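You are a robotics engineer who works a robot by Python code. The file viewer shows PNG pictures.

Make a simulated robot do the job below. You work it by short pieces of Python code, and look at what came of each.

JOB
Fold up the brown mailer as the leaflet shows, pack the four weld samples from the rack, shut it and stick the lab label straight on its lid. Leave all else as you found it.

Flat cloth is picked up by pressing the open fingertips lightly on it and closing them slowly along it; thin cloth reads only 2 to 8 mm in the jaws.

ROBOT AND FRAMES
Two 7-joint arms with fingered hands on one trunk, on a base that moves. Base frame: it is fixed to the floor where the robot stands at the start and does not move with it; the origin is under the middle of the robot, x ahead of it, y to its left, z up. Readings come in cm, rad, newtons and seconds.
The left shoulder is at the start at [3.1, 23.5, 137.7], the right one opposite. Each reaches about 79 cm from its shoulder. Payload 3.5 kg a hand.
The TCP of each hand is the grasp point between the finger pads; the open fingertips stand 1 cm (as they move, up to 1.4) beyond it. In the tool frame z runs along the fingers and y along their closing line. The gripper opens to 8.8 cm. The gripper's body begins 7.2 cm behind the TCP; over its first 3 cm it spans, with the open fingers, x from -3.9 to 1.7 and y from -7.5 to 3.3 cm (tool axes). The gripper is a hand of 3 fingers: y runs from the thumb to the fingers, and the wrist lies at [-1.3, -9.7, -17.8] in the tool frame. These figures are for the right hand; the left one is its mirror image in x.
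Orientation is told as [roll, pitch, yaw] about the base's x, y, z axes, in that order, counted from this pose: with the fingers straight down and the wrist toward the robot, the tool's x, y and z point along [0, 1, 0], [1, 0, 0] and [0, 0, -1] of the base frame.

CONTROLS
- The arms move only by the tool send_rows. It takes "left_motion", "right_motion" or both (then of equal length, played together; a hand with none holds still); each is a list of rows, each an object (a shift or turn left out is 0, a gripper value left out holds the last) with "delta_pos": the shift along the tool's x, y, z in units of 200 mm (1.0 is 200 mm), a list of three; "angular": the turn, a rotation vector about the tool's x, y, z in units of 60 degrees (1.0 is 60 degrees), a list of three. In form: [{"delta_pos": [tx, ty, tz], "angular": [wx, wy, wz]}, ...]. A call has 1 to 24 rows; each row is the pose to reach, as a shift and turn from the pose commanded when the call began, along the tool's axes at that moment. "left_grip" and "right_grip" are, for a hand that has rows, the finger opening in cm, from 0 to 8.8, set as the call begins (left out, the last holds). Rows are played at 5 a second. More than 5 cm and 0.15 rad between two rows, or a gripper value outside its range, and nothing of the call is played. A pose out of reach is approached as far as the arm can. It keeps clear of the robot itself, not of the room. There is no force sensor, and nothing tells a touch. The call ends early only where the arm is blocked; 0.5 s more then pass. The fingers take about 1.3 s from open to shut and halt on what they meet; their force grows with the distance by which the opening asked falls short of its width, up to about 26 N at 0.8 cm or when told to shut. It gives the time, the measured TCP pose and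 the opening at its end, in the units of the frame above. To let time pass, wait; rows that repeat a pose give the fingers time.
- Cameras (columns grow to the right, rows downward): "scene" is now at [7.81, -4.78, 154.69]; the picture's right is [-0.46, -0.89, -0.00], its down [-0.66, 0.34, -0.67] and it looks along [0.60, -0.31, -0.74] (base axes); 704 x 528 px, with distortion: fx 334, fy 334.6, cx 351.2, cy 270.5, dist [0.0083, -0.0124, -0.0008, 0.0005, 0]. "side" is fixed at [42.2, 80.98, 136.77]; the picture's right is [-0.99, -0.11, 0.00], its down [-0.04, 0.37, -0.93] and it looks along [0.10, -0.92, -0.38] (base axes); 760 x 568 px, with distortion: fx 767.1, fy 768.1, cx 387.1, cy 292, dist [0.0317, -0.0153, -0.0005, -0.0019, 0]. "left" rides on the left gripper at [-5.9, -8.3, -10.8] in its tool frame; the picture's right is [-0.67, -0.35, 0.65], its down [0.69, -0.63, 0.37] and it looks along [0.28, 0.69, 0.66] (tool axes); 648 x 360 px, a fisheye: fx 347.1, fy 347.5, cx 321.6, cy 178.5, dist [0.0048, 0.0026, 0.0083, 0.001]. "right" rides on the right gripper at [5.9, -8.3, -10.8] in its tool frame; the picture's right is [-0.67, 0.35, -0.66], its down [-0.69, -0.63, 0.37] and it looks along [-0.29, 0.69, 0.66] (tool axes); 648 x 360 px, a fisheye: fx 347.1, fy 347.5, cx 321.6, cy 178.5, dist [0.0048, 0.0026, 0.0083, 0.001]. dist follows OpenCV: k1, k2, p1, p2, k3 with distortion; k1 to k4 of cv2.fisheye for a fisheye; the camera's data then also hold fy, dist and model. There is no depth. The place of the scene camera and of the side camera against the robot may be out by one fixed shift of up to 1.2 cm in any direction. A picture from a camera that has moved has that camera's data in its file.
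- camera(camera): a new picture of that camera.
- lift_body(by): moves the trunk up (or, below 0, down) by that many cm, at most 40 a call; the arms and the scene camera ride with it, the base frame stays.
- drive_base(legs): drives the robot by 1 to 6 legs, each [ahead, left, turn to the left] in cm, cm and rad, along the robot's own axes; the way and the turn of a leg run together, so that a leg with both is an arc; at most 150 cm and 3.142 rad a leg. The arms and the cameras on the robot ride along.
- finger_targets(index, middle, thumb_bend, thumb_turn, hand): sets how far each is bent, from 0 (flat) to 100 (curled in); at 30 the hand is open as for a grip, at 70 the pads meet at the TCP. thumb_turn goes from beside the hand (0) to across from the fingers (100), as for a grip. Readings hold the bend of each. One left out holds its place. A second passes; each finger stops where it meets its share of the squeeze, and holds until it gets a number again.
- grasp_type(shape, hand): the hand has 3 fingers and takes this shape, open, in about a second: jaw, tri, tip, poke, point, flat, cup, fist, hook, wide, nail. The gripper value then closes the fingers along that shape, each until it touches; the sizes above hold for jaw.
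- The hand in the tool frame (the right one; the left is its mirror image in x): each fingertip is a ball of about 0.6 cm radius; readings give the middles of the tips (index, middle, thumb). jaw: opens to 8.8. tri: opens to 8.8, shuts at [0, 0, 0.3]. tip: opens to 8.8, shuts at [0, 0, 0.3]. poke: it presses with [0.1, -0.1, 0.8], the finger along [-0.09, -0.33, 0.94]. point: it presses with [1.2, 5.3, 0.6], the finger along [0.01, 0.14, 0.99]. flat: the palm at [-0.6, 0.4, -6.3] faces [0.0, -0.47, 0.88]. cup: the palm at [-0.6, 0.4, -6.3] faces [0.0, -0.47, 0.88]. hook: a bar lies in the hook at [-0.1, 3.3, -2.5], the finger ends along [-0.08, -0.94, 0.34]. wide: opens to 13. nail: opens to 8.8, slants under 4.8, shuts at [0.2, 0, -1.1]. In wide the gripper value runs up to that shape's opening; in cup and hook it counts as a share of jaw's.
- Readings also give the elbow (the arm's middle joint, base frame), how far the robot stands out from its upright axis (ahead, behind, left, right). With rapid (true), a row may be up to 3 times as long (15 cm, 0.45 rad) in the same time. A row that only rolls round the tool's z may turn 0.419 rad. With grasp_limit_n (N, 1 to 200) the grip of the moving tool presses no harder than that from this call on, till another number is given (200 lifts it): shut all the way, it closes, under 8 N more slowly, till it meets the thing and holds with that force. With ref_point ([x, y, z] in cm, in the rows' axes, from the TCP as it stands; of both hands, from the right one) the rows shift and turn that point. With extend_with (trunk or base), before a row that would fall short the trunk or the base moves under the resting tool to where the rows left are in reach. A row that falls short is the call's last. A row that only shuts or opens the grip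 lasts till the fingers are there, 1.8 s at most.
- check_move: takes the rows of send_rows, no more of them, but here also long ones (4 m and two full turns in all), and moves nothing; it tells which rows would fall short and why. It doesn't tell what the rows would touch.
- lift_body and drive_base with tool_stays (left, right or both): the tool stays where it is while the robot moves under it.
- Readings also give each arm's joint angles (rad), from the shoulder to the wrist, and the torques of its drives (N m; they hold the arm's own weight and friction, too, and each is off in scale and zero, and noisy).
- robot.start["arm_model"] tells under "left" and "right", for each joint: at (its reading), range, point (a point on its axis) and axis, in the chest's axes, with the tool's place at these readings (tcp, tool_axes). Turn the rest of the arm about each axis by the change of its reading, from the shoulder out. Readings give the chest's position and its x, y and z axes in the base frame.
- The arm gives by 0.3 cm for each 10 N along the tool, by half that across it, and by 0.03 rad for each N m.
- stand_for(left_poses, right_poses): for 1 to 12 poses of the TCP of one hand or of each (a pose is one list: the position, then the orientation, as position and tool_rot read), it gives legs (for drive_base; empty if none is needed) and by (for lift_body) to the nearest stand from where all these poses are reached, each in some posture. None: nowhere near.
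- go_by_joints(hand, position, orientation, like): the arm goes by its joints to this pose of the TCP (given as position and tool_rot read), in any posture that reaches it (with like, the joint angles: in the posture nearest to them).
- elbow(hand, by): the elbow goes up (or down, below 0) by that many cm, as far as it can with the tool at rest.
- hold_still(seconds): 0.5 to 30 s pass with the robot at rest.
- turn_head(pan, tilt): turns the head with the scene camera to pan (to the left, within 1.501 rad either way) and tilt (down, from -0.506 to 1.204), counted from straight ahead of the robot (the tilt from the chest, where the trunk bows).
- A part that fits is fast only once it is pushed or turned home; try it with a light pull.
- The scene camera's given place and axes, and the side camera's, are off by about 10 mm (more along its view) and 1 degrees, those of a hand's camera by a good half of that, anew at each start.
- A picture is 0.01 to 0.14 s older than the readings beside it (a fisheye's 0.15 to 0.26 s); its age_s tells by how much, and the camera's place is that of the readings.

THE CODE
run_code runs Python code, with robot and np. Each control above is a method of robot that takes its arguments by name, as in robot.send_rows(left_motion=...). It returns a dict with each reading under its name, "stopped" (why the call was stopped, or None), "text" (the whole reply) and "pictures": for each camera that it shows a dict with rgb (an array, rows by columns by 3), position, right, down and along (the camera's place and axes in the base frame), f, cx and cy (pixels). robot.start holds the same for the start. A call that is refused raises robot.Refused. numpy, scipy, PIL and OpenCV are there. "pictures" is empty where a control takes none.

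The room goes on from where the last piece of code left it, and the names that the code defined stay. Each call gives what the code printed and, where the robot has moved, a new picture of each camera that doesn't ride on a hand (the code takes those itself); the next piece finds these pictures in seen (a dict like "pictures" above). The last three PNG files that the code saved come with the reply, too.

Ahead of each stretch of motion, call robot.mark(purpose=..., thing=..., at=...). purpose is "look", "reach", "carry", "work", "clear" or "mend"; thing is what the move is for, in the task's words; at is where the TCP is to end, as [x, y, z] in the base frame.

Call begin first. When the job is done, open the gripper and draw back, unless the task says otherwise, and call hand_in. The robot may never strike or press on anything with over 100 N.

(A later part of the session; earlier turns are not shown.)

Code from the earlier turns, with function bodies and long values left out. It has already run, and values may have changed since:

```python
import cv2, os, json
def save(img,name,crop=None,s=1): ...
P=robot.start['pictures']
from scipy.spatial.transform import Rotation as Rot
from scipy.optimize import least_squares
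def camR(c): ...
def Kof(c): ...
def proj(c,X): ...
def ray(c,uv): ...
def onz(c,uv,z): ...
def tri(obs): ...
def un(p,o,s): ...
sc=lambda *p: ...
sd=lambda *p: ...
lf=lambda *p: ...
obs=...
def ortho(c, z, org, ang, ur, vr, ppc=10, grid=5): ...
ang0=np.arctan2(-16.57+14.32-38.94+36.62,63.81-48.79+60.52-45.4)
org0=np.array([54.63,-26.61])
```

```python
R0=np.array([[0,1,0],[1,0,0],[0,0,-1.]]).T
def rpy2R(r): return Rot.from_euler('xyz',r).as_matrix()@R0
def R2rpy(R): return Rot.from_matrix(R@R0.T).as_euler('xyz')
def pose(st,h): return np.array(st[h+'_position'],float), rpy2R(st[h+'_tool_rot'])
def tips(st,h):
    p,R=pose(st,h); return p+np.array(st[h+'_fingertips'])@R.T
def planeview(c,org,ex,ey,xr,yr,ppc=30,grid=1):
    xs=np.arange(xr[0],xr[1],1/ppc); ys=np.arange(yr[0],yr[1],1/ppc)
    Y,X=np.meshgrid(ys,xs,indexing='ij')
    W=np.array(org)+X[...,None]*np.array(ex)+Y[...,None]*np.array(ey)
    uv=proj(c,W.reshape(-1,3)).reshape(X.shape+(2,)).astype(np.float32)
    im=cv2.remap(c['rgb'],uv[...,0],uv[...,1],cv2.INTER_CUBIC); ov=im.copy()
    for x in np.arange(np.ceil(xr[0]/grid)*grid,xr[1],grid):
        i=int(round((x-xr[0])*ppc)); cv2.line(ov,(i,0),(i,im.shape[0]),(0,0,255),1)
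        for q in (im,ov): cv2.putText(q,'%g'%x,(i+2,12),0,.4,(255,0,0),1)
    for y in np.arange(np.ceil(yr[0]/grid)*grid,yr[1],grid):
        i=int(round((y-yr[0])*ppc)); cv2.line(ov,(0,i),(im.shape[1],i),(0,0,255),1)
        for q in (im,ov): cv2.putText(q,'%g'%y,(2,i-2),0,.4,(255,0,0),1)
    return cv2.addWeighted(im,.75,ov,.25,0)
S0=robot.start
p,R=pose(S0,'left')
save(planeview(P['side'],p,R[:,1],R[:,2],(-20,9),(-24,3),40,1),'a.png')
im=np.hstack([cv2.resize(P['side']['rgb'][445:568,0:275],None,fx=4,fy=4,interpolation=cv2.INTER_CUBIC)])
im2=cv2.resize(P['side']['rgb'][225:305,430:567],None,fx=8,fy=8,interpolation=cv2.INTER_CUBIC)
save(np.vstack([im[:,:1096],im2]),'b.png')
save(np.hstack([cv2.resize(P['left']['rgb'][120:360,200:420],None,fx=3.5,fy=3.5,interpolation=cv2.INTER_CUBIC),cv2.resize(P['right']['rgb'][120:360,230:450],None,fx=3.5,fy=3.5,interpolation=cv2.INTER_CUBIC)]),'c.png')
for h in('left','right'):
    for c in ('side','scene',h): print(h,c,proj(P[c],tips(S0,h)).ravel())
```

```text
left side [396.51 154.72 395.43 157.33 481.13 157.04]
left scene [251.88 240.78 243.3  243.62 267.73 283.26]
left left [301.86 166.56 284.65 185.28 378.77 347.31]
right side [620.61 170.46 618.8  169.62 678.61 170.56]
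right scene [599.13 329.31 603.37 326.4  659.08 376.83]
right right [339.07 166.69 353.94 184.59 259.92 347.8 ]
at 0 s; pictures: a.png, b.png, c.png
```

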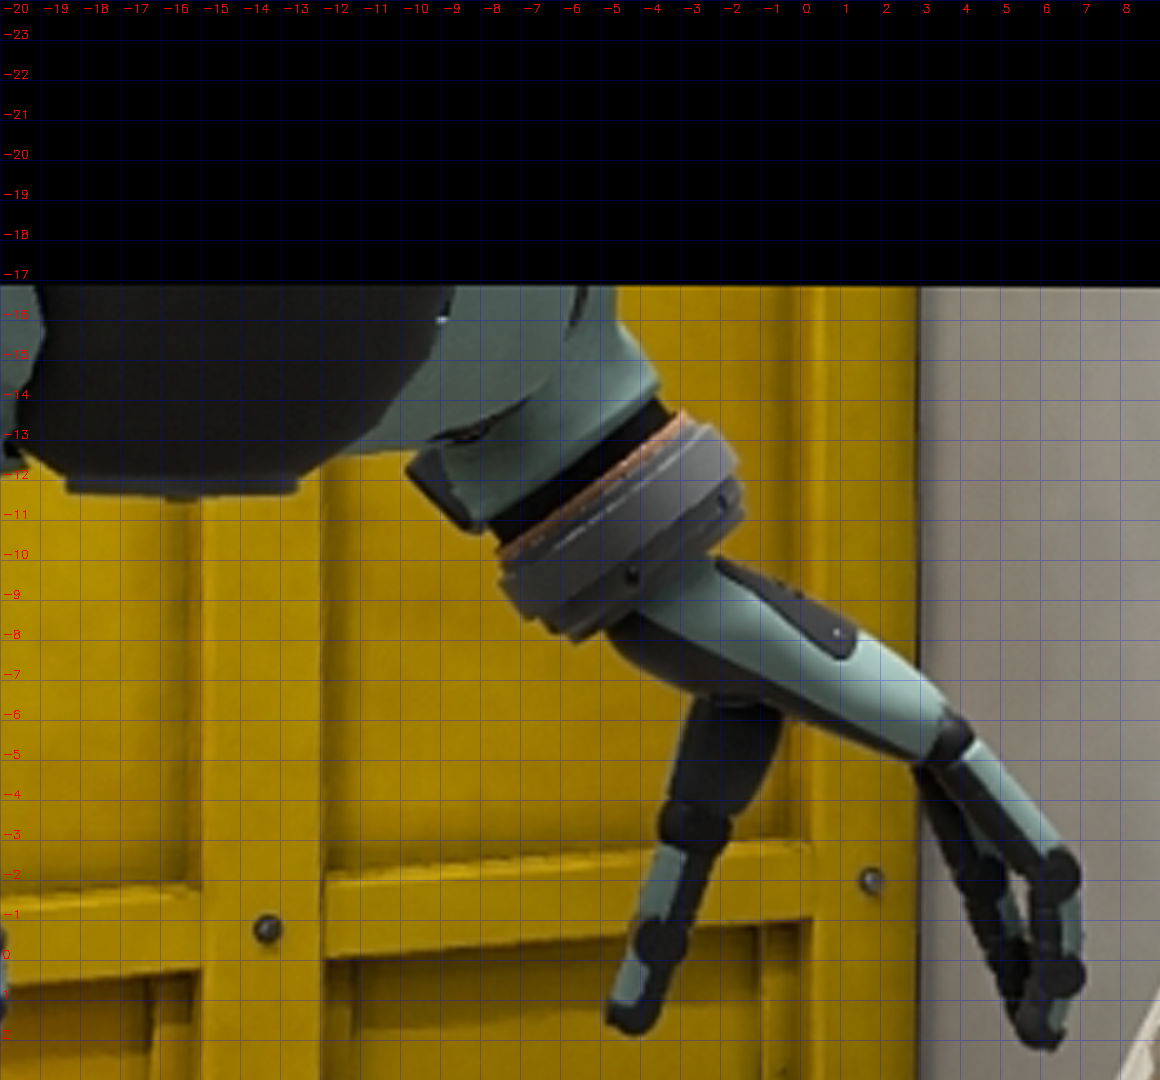

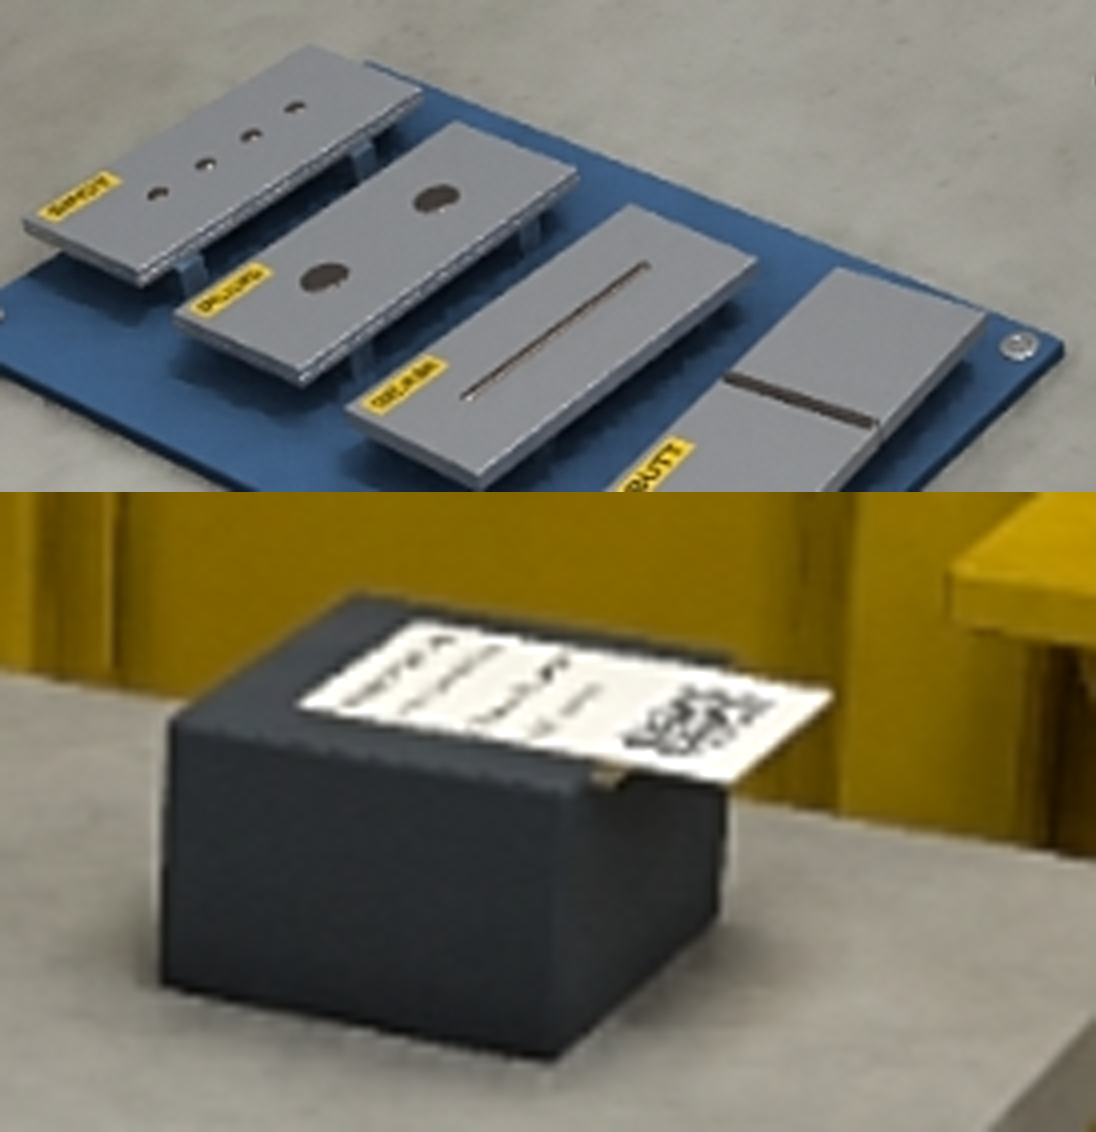

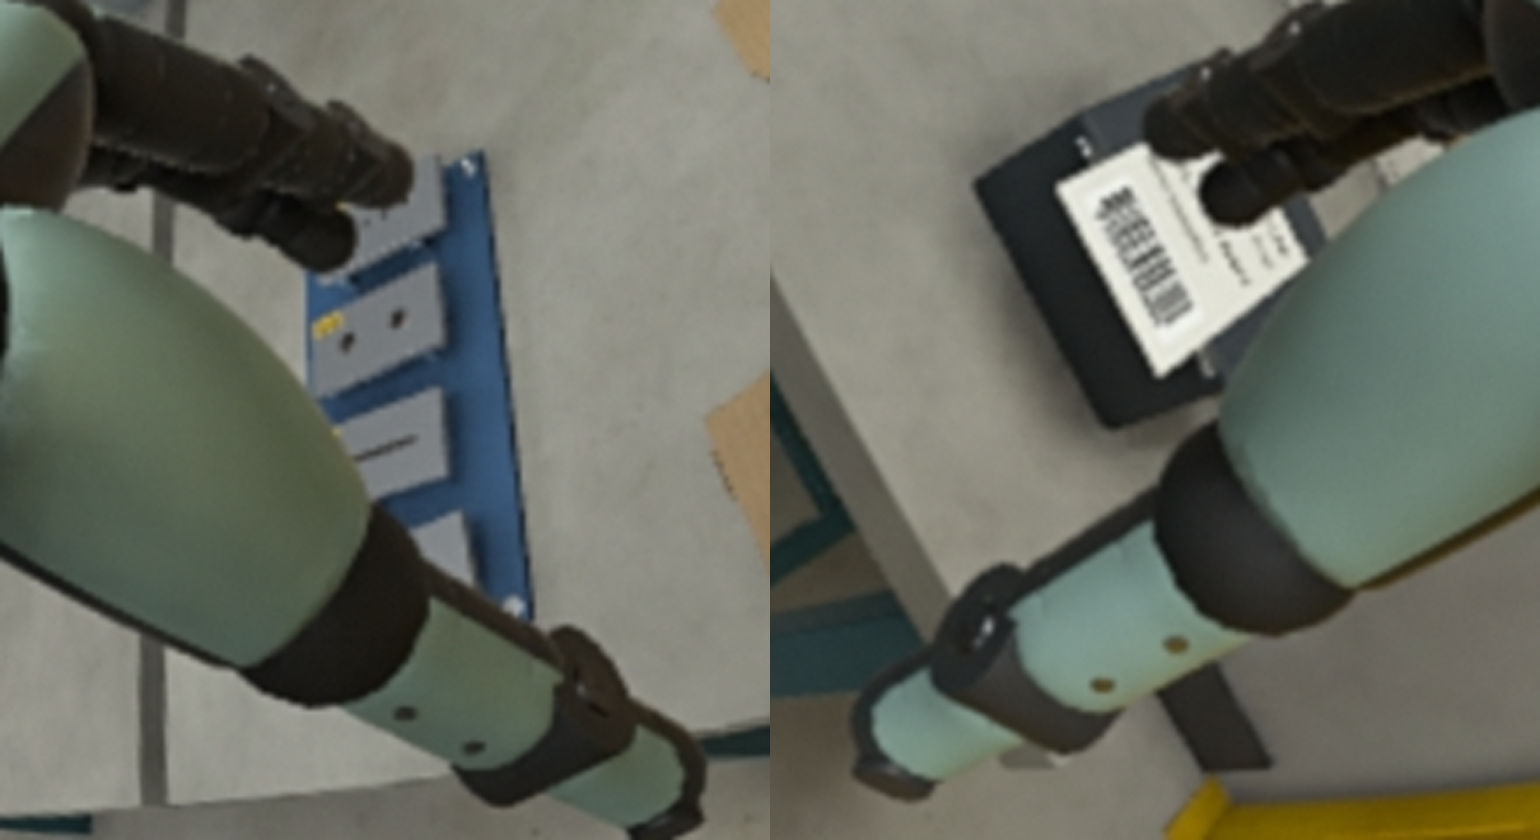

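```python
def crops(lst,r=20,s=10,cols=3):
    ims=[]
    for c,uv,*m in lst:
        x0=int(round(uv[0]))-r; y0=int(round(uv[1]))-r
        big=cv2.copyMakeBorder(c['rgb'],2*r,2*r,2*r,2*r,cv2.BORDER_CONSTANT)
        im=cv2.resize(big[y0+2*r:y0+4*r,x0+2*r:x0+4*r],None,fx=s,fy=s,interpolation=cv2.INTER_CUBIC)
        im=(255*(im/255.)**.7).astype(np.uint8)
        for k in range(x0,x0+2*r):
            if k%5==0:
                x=int((k-x0+.5)*s); cv2.line(im,(x,0),(x,8),(255,0,0),1); cv2.putText(im,str(k),(x-12,20),0,.35,(255,0,0),1)
        for k in range(y0,y0+2*r):
            if k%5==0:
                y=int((k-y0+.5)*s); cv2.line(im,(0,y),(8,y),(255,0,0),1); cv2.putText(im,str(k),(10,y+4),0,.35,(255,0,0),1)
        for q in (m[0] if m else []):
            cv2.circle(im,(int((q[0]-x0+.5)*s),int((q[1]-y0+.5)*s)),int(q[2]*s) if len(q)>2 else 3,(0,255,0),1)
        ims.append(im)
    while len(ims)%cols: ims.append(ims[0]*0)
    return np.vstack([np.hstack(ims[i:i+cols]) for i in range(0,len(ims),cols)])
def tipmarks(c,st,h):
    T=tips(st,h); uv=proj(c,T); d=(T-c['position'])@c['along']
    if c['model']=='fisheye': d=np.linalg.norm(T-c['position'],axis=1)
    return np.c_[uv,.6*c['f']/d]
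l=[]
for c,h,i in [('side','left',2),('side','left',0),('side','right',2),('side','right',0),('scene','left',2),('scene','right',2),('scene','right',0),('left','left',0),('right','right',0)]:
    m=tipmarks(P[c],S0,h); l.append((P[c],m[i],m))
save(crops(l),'a.png')
```

```text
at 0 s; pictures: a.png
```

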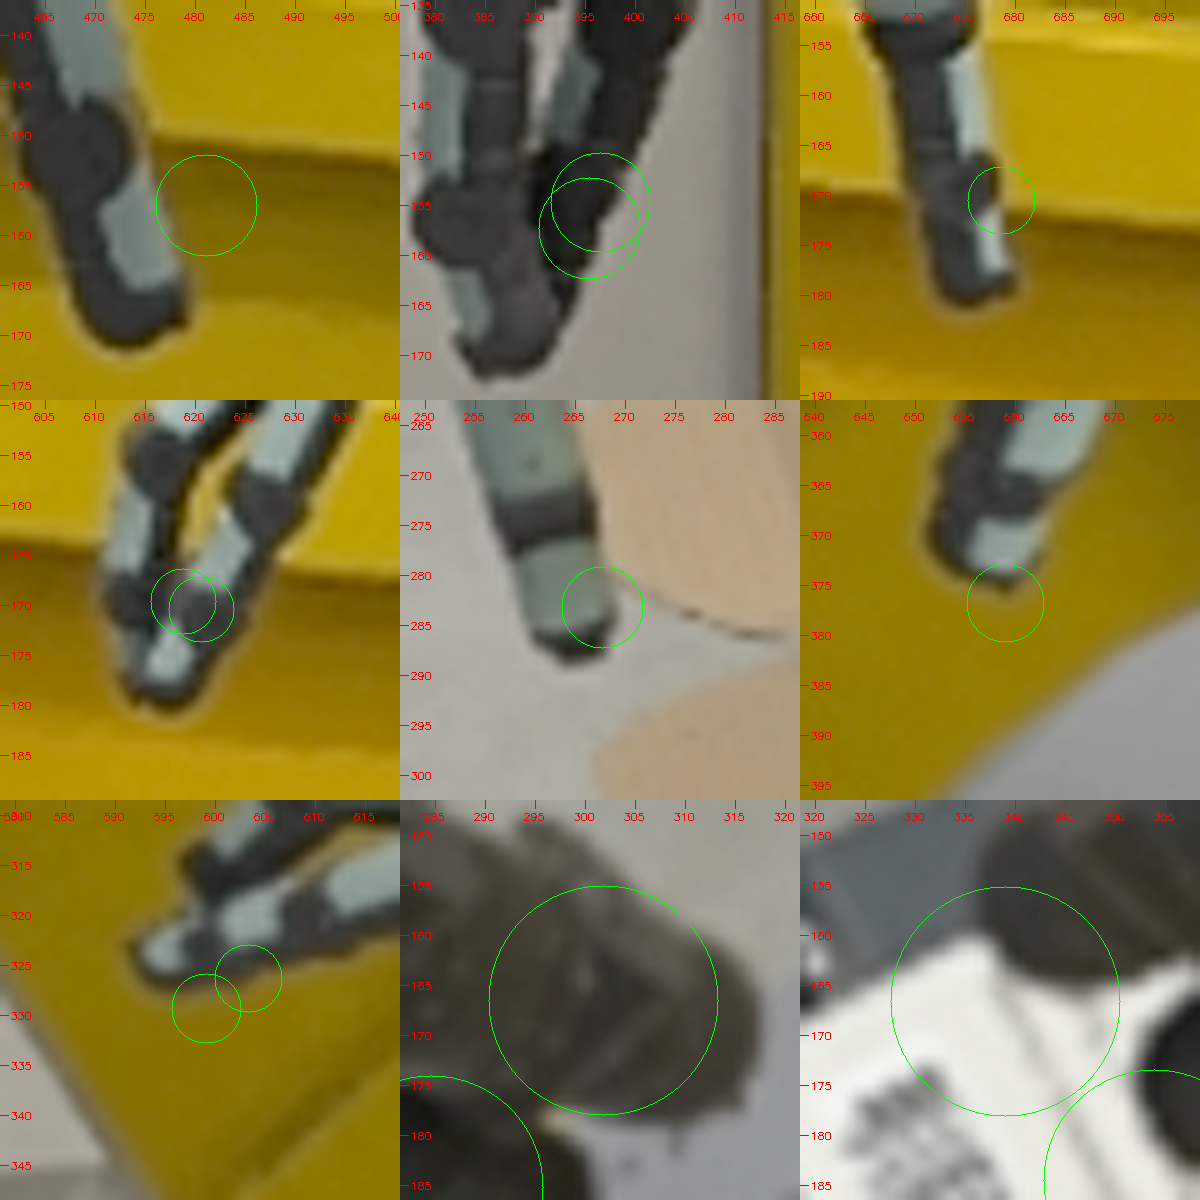

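```python
CAL={k:np.zeros(6) for k in('scene','side','left','right')}
def cor(c,name,x=None):
    x=CAL[name] if x is None else x
    c=dict(c); R=camR(c); c['position']=np.array(c['position'])+R@x[:3]; R=R@Rot.from_rotvec(x[3:]).as_matrix()
    c['right'],c['down'],c['along']=R.T; c['name']=name; return c
KN=[] # (camname, raw cam, uv, X, sigma)
def addtip(name,c,st,h,i,uv,s=1.): KN.append((name,{k:v for k,v in c.items() if k!='rgb'},np.array(uv),tips(st,h)[i],s))
for n,h,i,uv,s in [('side','left',2,(473.1,166.3),.8),('side','left',1,(387.3,167.2),.8),('side','right',2,(675,177.8),.8),('side','right',0,(617.3,177.4),.8),
  ('scene','left',2,(264.7,284.2),.8),('scene','right',2,(656.5,371),1),('scene','right',0,(595.3,324),.8),
  ('left','left',0,(306,168),2),('left','left',1,(290.5,186.5),2),('left','left',2,(390,345),3),
  ('right','right',0,(347.5,154),2),('right','right',1,(363.6,173.7),2),('right','right',2,(267,334),3)]:
    addtip(n,P[n],S0,h,i,uv,s)
save(P['right']['rgb'],'a.png',(110,0,410,260),4.5)
save(P['scene']['rgb'],'b.png',(465,225,605,365),7)
save(P['scene']['rgb'],'c.png',(110,255,230,375),8)
```

```text
at 0 s; pictures: a.png, b.png, c.png
```

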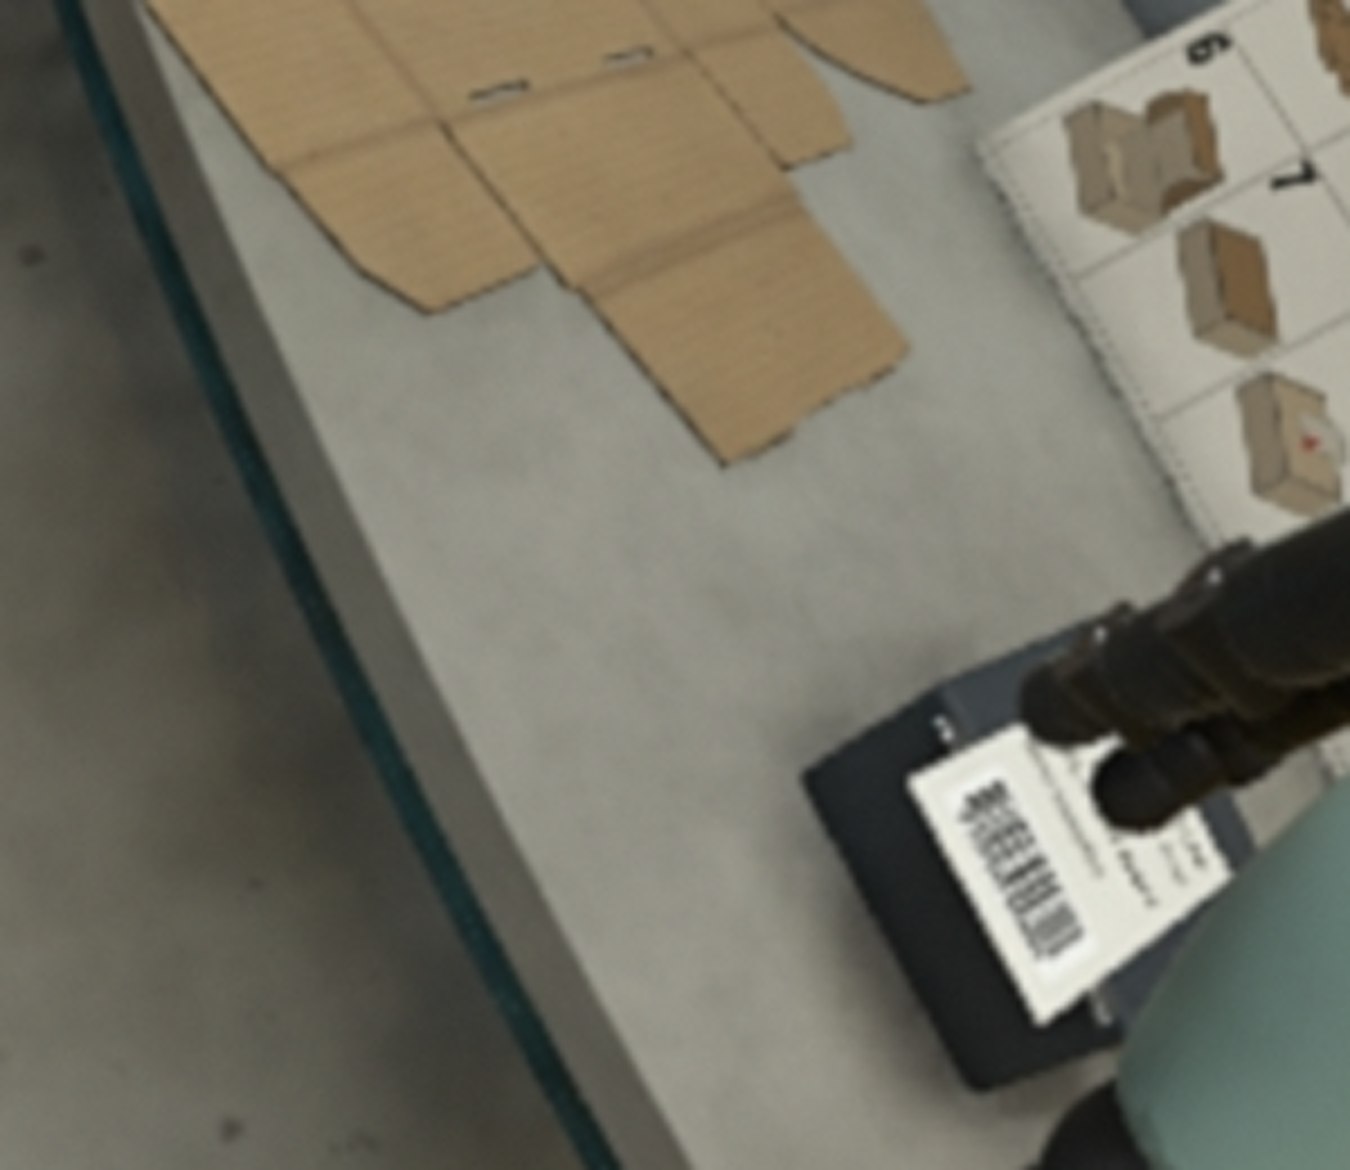

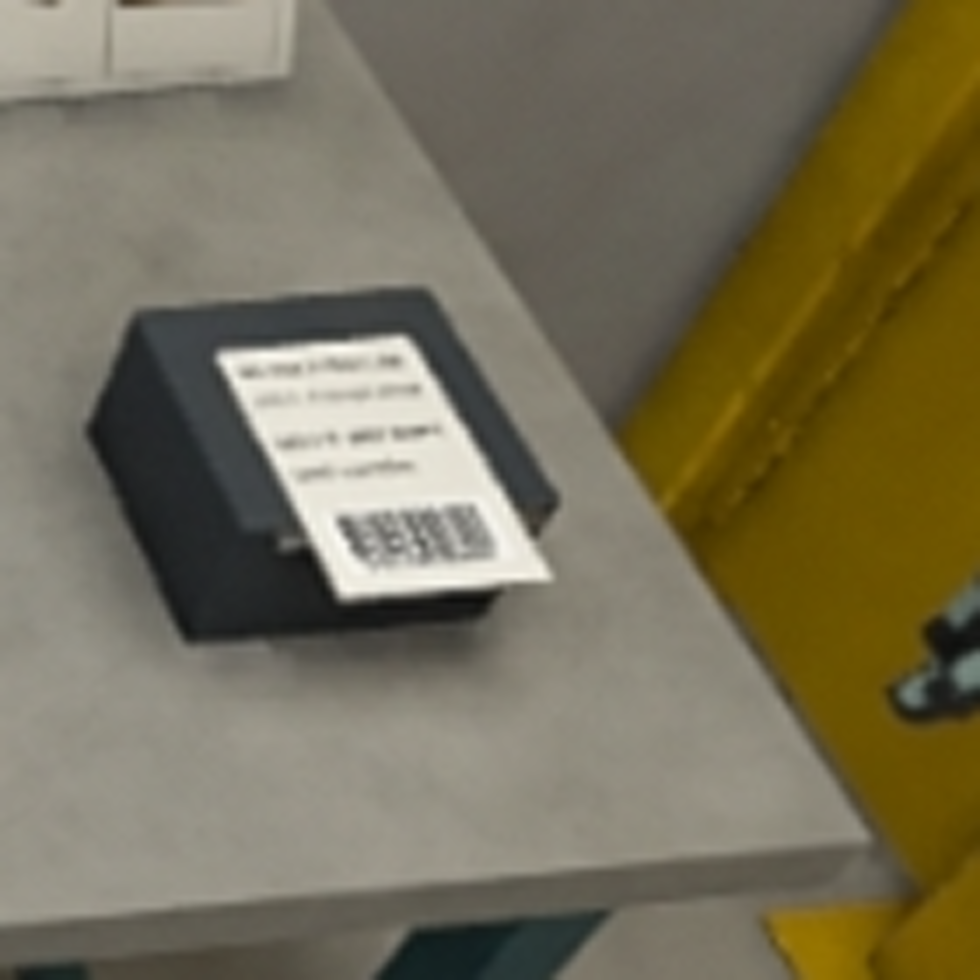

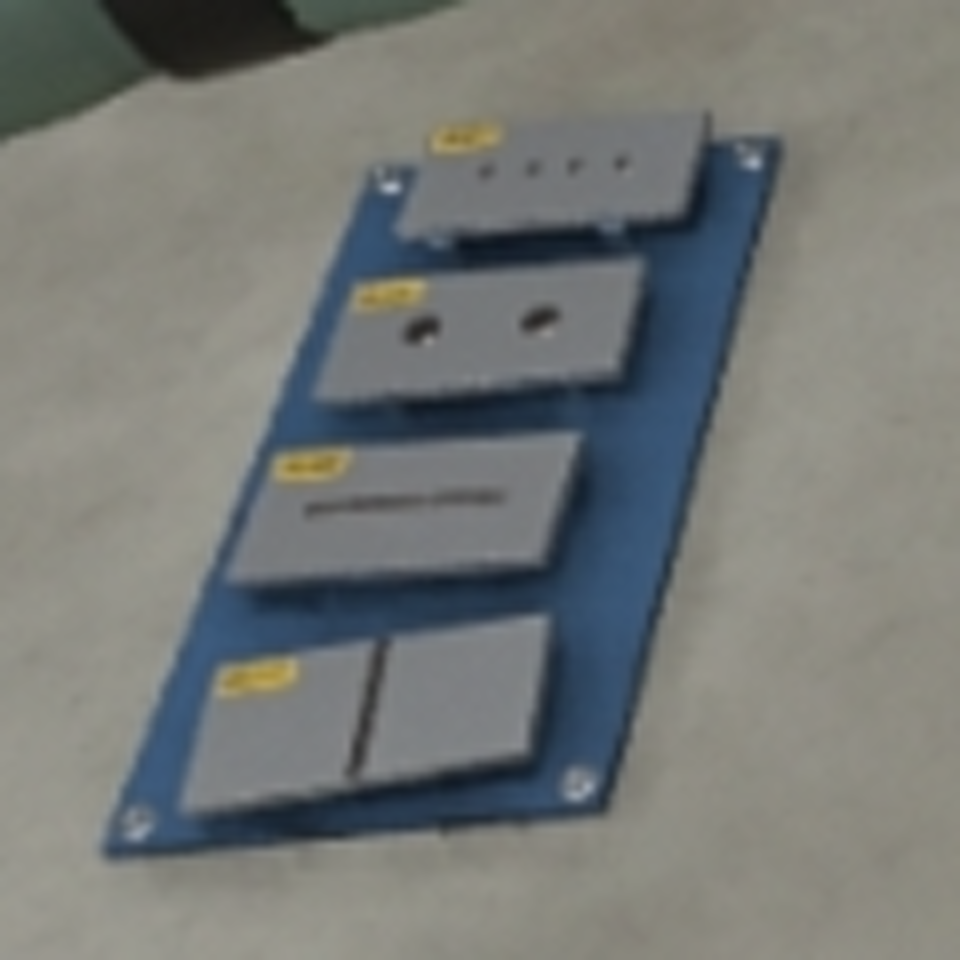

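```python
rt=lambda *p:un(p,(110,0),4.5); sl=lambda *p:un(p,(465,225),7); sr=lambda *p:un(p,(110,255),8)
dr=lambda *p:un(p,(0,445),4); dl=lambda x,y:un((x,y-492),(430,225),8); lr=lambda *p:un(p,(200,120),3.5)
obs['FR']['right']=rt(440,120); obs['BR']['right']=rt(686,52); obs['inRB']['right']=rt(912,350); obs['inRF']['right']=rt(725,465)
obs['dustR']['right']=rt(972,90); obs['LidR']['right']=rt(774,14); obs['earFR']=dict(right=rt(430,313),scene=sc(1032,622),side=sd(1405,183))
obs['leafl']['right']=rt(978,146)
obs['lab0']=dict(scene=sl(216,353),side=dl(296,708))
obs['lab1']=dict(scene=sl(404,335),side=dl(412,620),right=rt(1231,874))
obs['lab2']=dict(scene=sl(553,580),side=dl(836,692),right=rt(1040,1025))
obs['lab3']=dict(scene=sl(339,601),side=dl(731,783),right=rt(906,778))
obs['blk0']=dict(scene=sl(187,641),side=dl(555,1060),right=rt(801,779))
obs['tcorner']=dict(scene=sl(871,838),side=(581.5,274))
obs['bolt0']=dict(scene=sr(577,783),side=dr(1019,345),left=lr(513,604))
obs['plug0']=dict(scene=sr(421,331),side=dr(324,277),left=lr(346,343))
obs['plug1']=dict(scene=sr(540,320),side=dr(437,198),left=lr(397,318))
obs['rackc']=dict(scene=sr(780,138),side=dr(365,62),left=lr(483,150))
FLAT=['BL','BR','FL','FR','LidL','LidR','inLB','inLF','inRB','inRF','dustL','dustR','earFL','earFR']
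UN={k:[(n,{a:b for a,b in P[n].items() if a!='rgb'},np.array(uv)) for n,uv in o.items()] for k,o in obs.items()}
def bundle(verbose=True):
    global CAL,PTS,ZT
    names=list(CAL); keys=list(UN)
    x0=np.r_[np.concatenate([CAL[n] for n in names]),np.concatenate([tri([(cor(c,n),uv) for n,c,uv in UN[k]])[0] for k in keys]),79.]
    def f(x,det=False):
        C={n:x[6*i:6*i+6] for i,n in enumerate(names)}; X=x[24:-1].reshape(-1,3); r=[]; D={}
        for n in names:
            s=1. if n in('scene','side') else .55
            r+=list(C[n][:3]/(.8*s))+list(C[n][3:]/(.012*s))
        for j,(n,c,uv,Xk,s) in enumerate(KN):
            e=(proj(cor(c,n,C[n]),Xk)[0]-uv); r+=list(e/s); D['k%d'%j+n]=e
        for k,Xk in zip(keys,X):
            for j,(n,c,uv) in enumerate(UN[k]):
                e=(proj(cor(c,n,C[n]),Xk)[0]-uv); r+=list(e/.5); D[k+n+str(j)]=e
            if k in FLAT: r.append((Xk[2]-x[-1])/.03)
        return D if det else np.array(r)
    s=least_squares(f,x0,loss='soft_l1',f_scale=2); x=s.x
    CAL={n:x[6*i:6*i+6] for i,n in enumerate(names)}; PTS=dict(zip(keys,x[24:-1].reshape(-1,3))); ZT=x[-1]
    cov=np.linalg.inv(s.jac.T@s.jac)
    if verbose:
        for n in names: print(n,CAL[n][:3],np.degrees(CAL[n][3:]))
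        print('ZT',ZT,np.sqrt(cov[-1,-1]),np.sqrt(np.diag(cov)[24:27]))
        print({k:np.round(v,1).tolist() for k,v in f(x,True).items() if np.abs(v).max()>.9})
bundle()
for k,v in PTS.items(): print(k,v)
```

```text
scene [ 0.35  0.45 -0.08] [0.46 0.27 1.1 ]
side [ 1.4  -0.64  0.06] [ 0.28 -0.32  0.  ]
left [-0.41 -0.1  -0.58] [-0.07  0.39  0.34]
right [-0.33  0.56 -0.19] [-0.08 -0.4  -0.37]
ZT 80.37536961820815 0.1367131548484388 [0.14 0.15 0.14]
{'k7left': [1.8, 0.5], 'k9left': [-4.1, -3.7], 'k10right': [0.1, 1.8], 'k11right': [-1.6, 0.2], 'k12right': [3.4, -2.8], 'earFRscene1': [1.1, -0.2]}
BL [ 63.04 -16.91  80.38]
BR [ 59.63 -38.93  80.38]
FL [ 48.12 -14.51  80.38]
FR [ 44.73 -36.65  80.38]
LidL [ 70.73 -18.85  80.38]
LidR [ 67.54 -39.32  80.38]
inLB [64.79 -0.56 80.37]
inLF [51.36  1.49 80.37]
inRB [ 56.48 -55.    80.37]
inRF [ 42.96 -52.9   80.37]
dustL [ 82.82 -13.92  80.38]
dustR [ 77.59 -47.78  80.37]
leafl [ 72.87 -50.22  80.43]
earFL [43.29 -6.89 80.38]
earFR [ 37.75 -42.46  80.38]
lab0 [ 41.73 -66.7   87.51]
lab1 [ 38.82 -73.36  87.73]
lab2 [ 28.16 -68.99  87.63]
lab3 [ 31.15 -61.95  87.6 ]
blk0 [ 35.05 -61.56  80.38]
tcorner [ 17.19 -77.11  79.83]
bolt0 [63.61 12.82 80.76]
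plug0 [82.84 14.19 82.57]
plug1 [81.35 10.46 82.57]
rackc [88.2   1.45 80.57]
at 0 s; pictures: none, as the robot has not moved
```

```python
C={n:cor(P[n],n) for n in P}
org=np.mean([PTS[k] for k in('BL','BR','FL','FR')],0); 
d=PTS['inLB']+PTS['inLF']-PTS['inRB']-PTS['inRF']; ang=np.arctan2(d[1],d[0])-np.pi/2; print(org,ang)
def Rz(a): return Rot.from_euler('z',a).as_matrix()
for k in FLAT+['leafl','lab0','lab1','lab2','lab3','bolt0','rackc','tcorner']: print(k,(PTS[k]-org)@Rz(ang))
print('floor pts',onz(C['scene'],[(578,357),(592,386),(548,292),(475,431),(168,465),(195,462)],0))
print('floor side',onz(C['side'],[(505,429),(549,444),(665,475)],0))
print('shelf',tri([(C['scene'],(675,282)),(C['side'],(565,221))]),tri([(C['scene'],(675,282)),(C['side'],(549.5,232))]))
print('edge',onz(C['scene'],[(47,396),(200,383),(450,360),(589,345),(330,196),(375,194)],80.1))
for uv in [(694,235),(686,290),(668,460),(650,560)]:
    d=ray(C['side'],uv)[0]; t=(0-C['side']['position'][1])/d[1]; print(C['side']['position']+t*d)
save(ortho(C['left'],ZT,org,ang,(-18,40),(-30,30),22,2),'a.png')
save(P['side']['rgb'],'b.png',(265,440,395,490),10)
save(np.hstack([(255*(cv2.resize(P['left']['rgb'][300:360,350:420],None,fx=10,fy=10,interpolation=cv2.INTER_CUBIC)/255.)**.5).astype(np.uint8),(255*(cv2.resize(P['right']['rgb'][300:360,240:310],None,fx=10,fy=10,interpolation=cv2.INTER_CUBIC)/255.)**.5).astype(np.uint8)]),'c.png')
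```

```text
[ 53.88 -26.75  80.38] -0.15230352223573962
BL [ 7.56 11.12  0.  ]
BR [  7.53 -11.17  -0.  ]
FL [-7.55 11.23  0.  ]
FR [ -7.54 -11.18  -0.  ]
LidL [15.45 10.37 -0.  ]
LidR [ 15.41 -10.35   0.  ]
inLB [ 6.81 27.54 -0.01]
inLF [-6.78 27.54 -0.01]
inRB [  6.86 -27.53  -0.01]
inRF [ -6.82 -27.51  -0.01]
dustL [26.65 17.08 -0.  ]
dustR [ 26.63 -17.19  -0.01]
earFL [-13.48  18.02  -0.  ]
earFR [-13.57 -17.97  -0.  ]
leafl [ 22.33 -20.31   0.05]
lab0 [ -5.95 -41.33   7.13]
lab1 [ -7.82 -48.35   7.35]
lab2 [-19.01 -45.65   7.25]
lab3 [-17.13 -38.24   7.22]
bolt0 [ 3.61 40.59  0.38]
rackc [29.64 33.08  0.19]
tcorner [-28.63 -55.34  -0.55]
floor pts [[  25.78 -143.1     0.  ]
 [  12.62 -135.69    0.  ]
 [  61.94 -164.51    0.  ]
 [  23.94  -73.33    0.  ]
 [  74.18   46.42    0.  ]
 [  70.     36.34    0.  ]]
floor side [[  27.21 -142.92    0.  ]
 [  13.4  -135.46    0.  ]
 [ -19.86 -122.43    0.  ]]
shelf (array([  17.55, -115.3 ,   80.71]), [0.7136789616473739, 0.7136789616473739]) (array([  19.35, -126.82,   73.61]), [0.12100090168887903, 0.12100090168888072])
edge [[ 67.36  42.25  80.1 ]
 [ 53.76  10.66  80.1 ]
 [ 30.48 -43.84  80.1 ]
 [ 17.05 -76.69  80.1 ]
 [105.73 -48.29  80.1 ]
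 [ 98.46 -63.9   80.1 ]]
[ 17.62   0.   112.76]
[ 17.57   0.   106.55]
[16.68  0.   84.96]
[16.99  0.   70.19]
at 0 s; pictures: a.png, b.png, c.png
```

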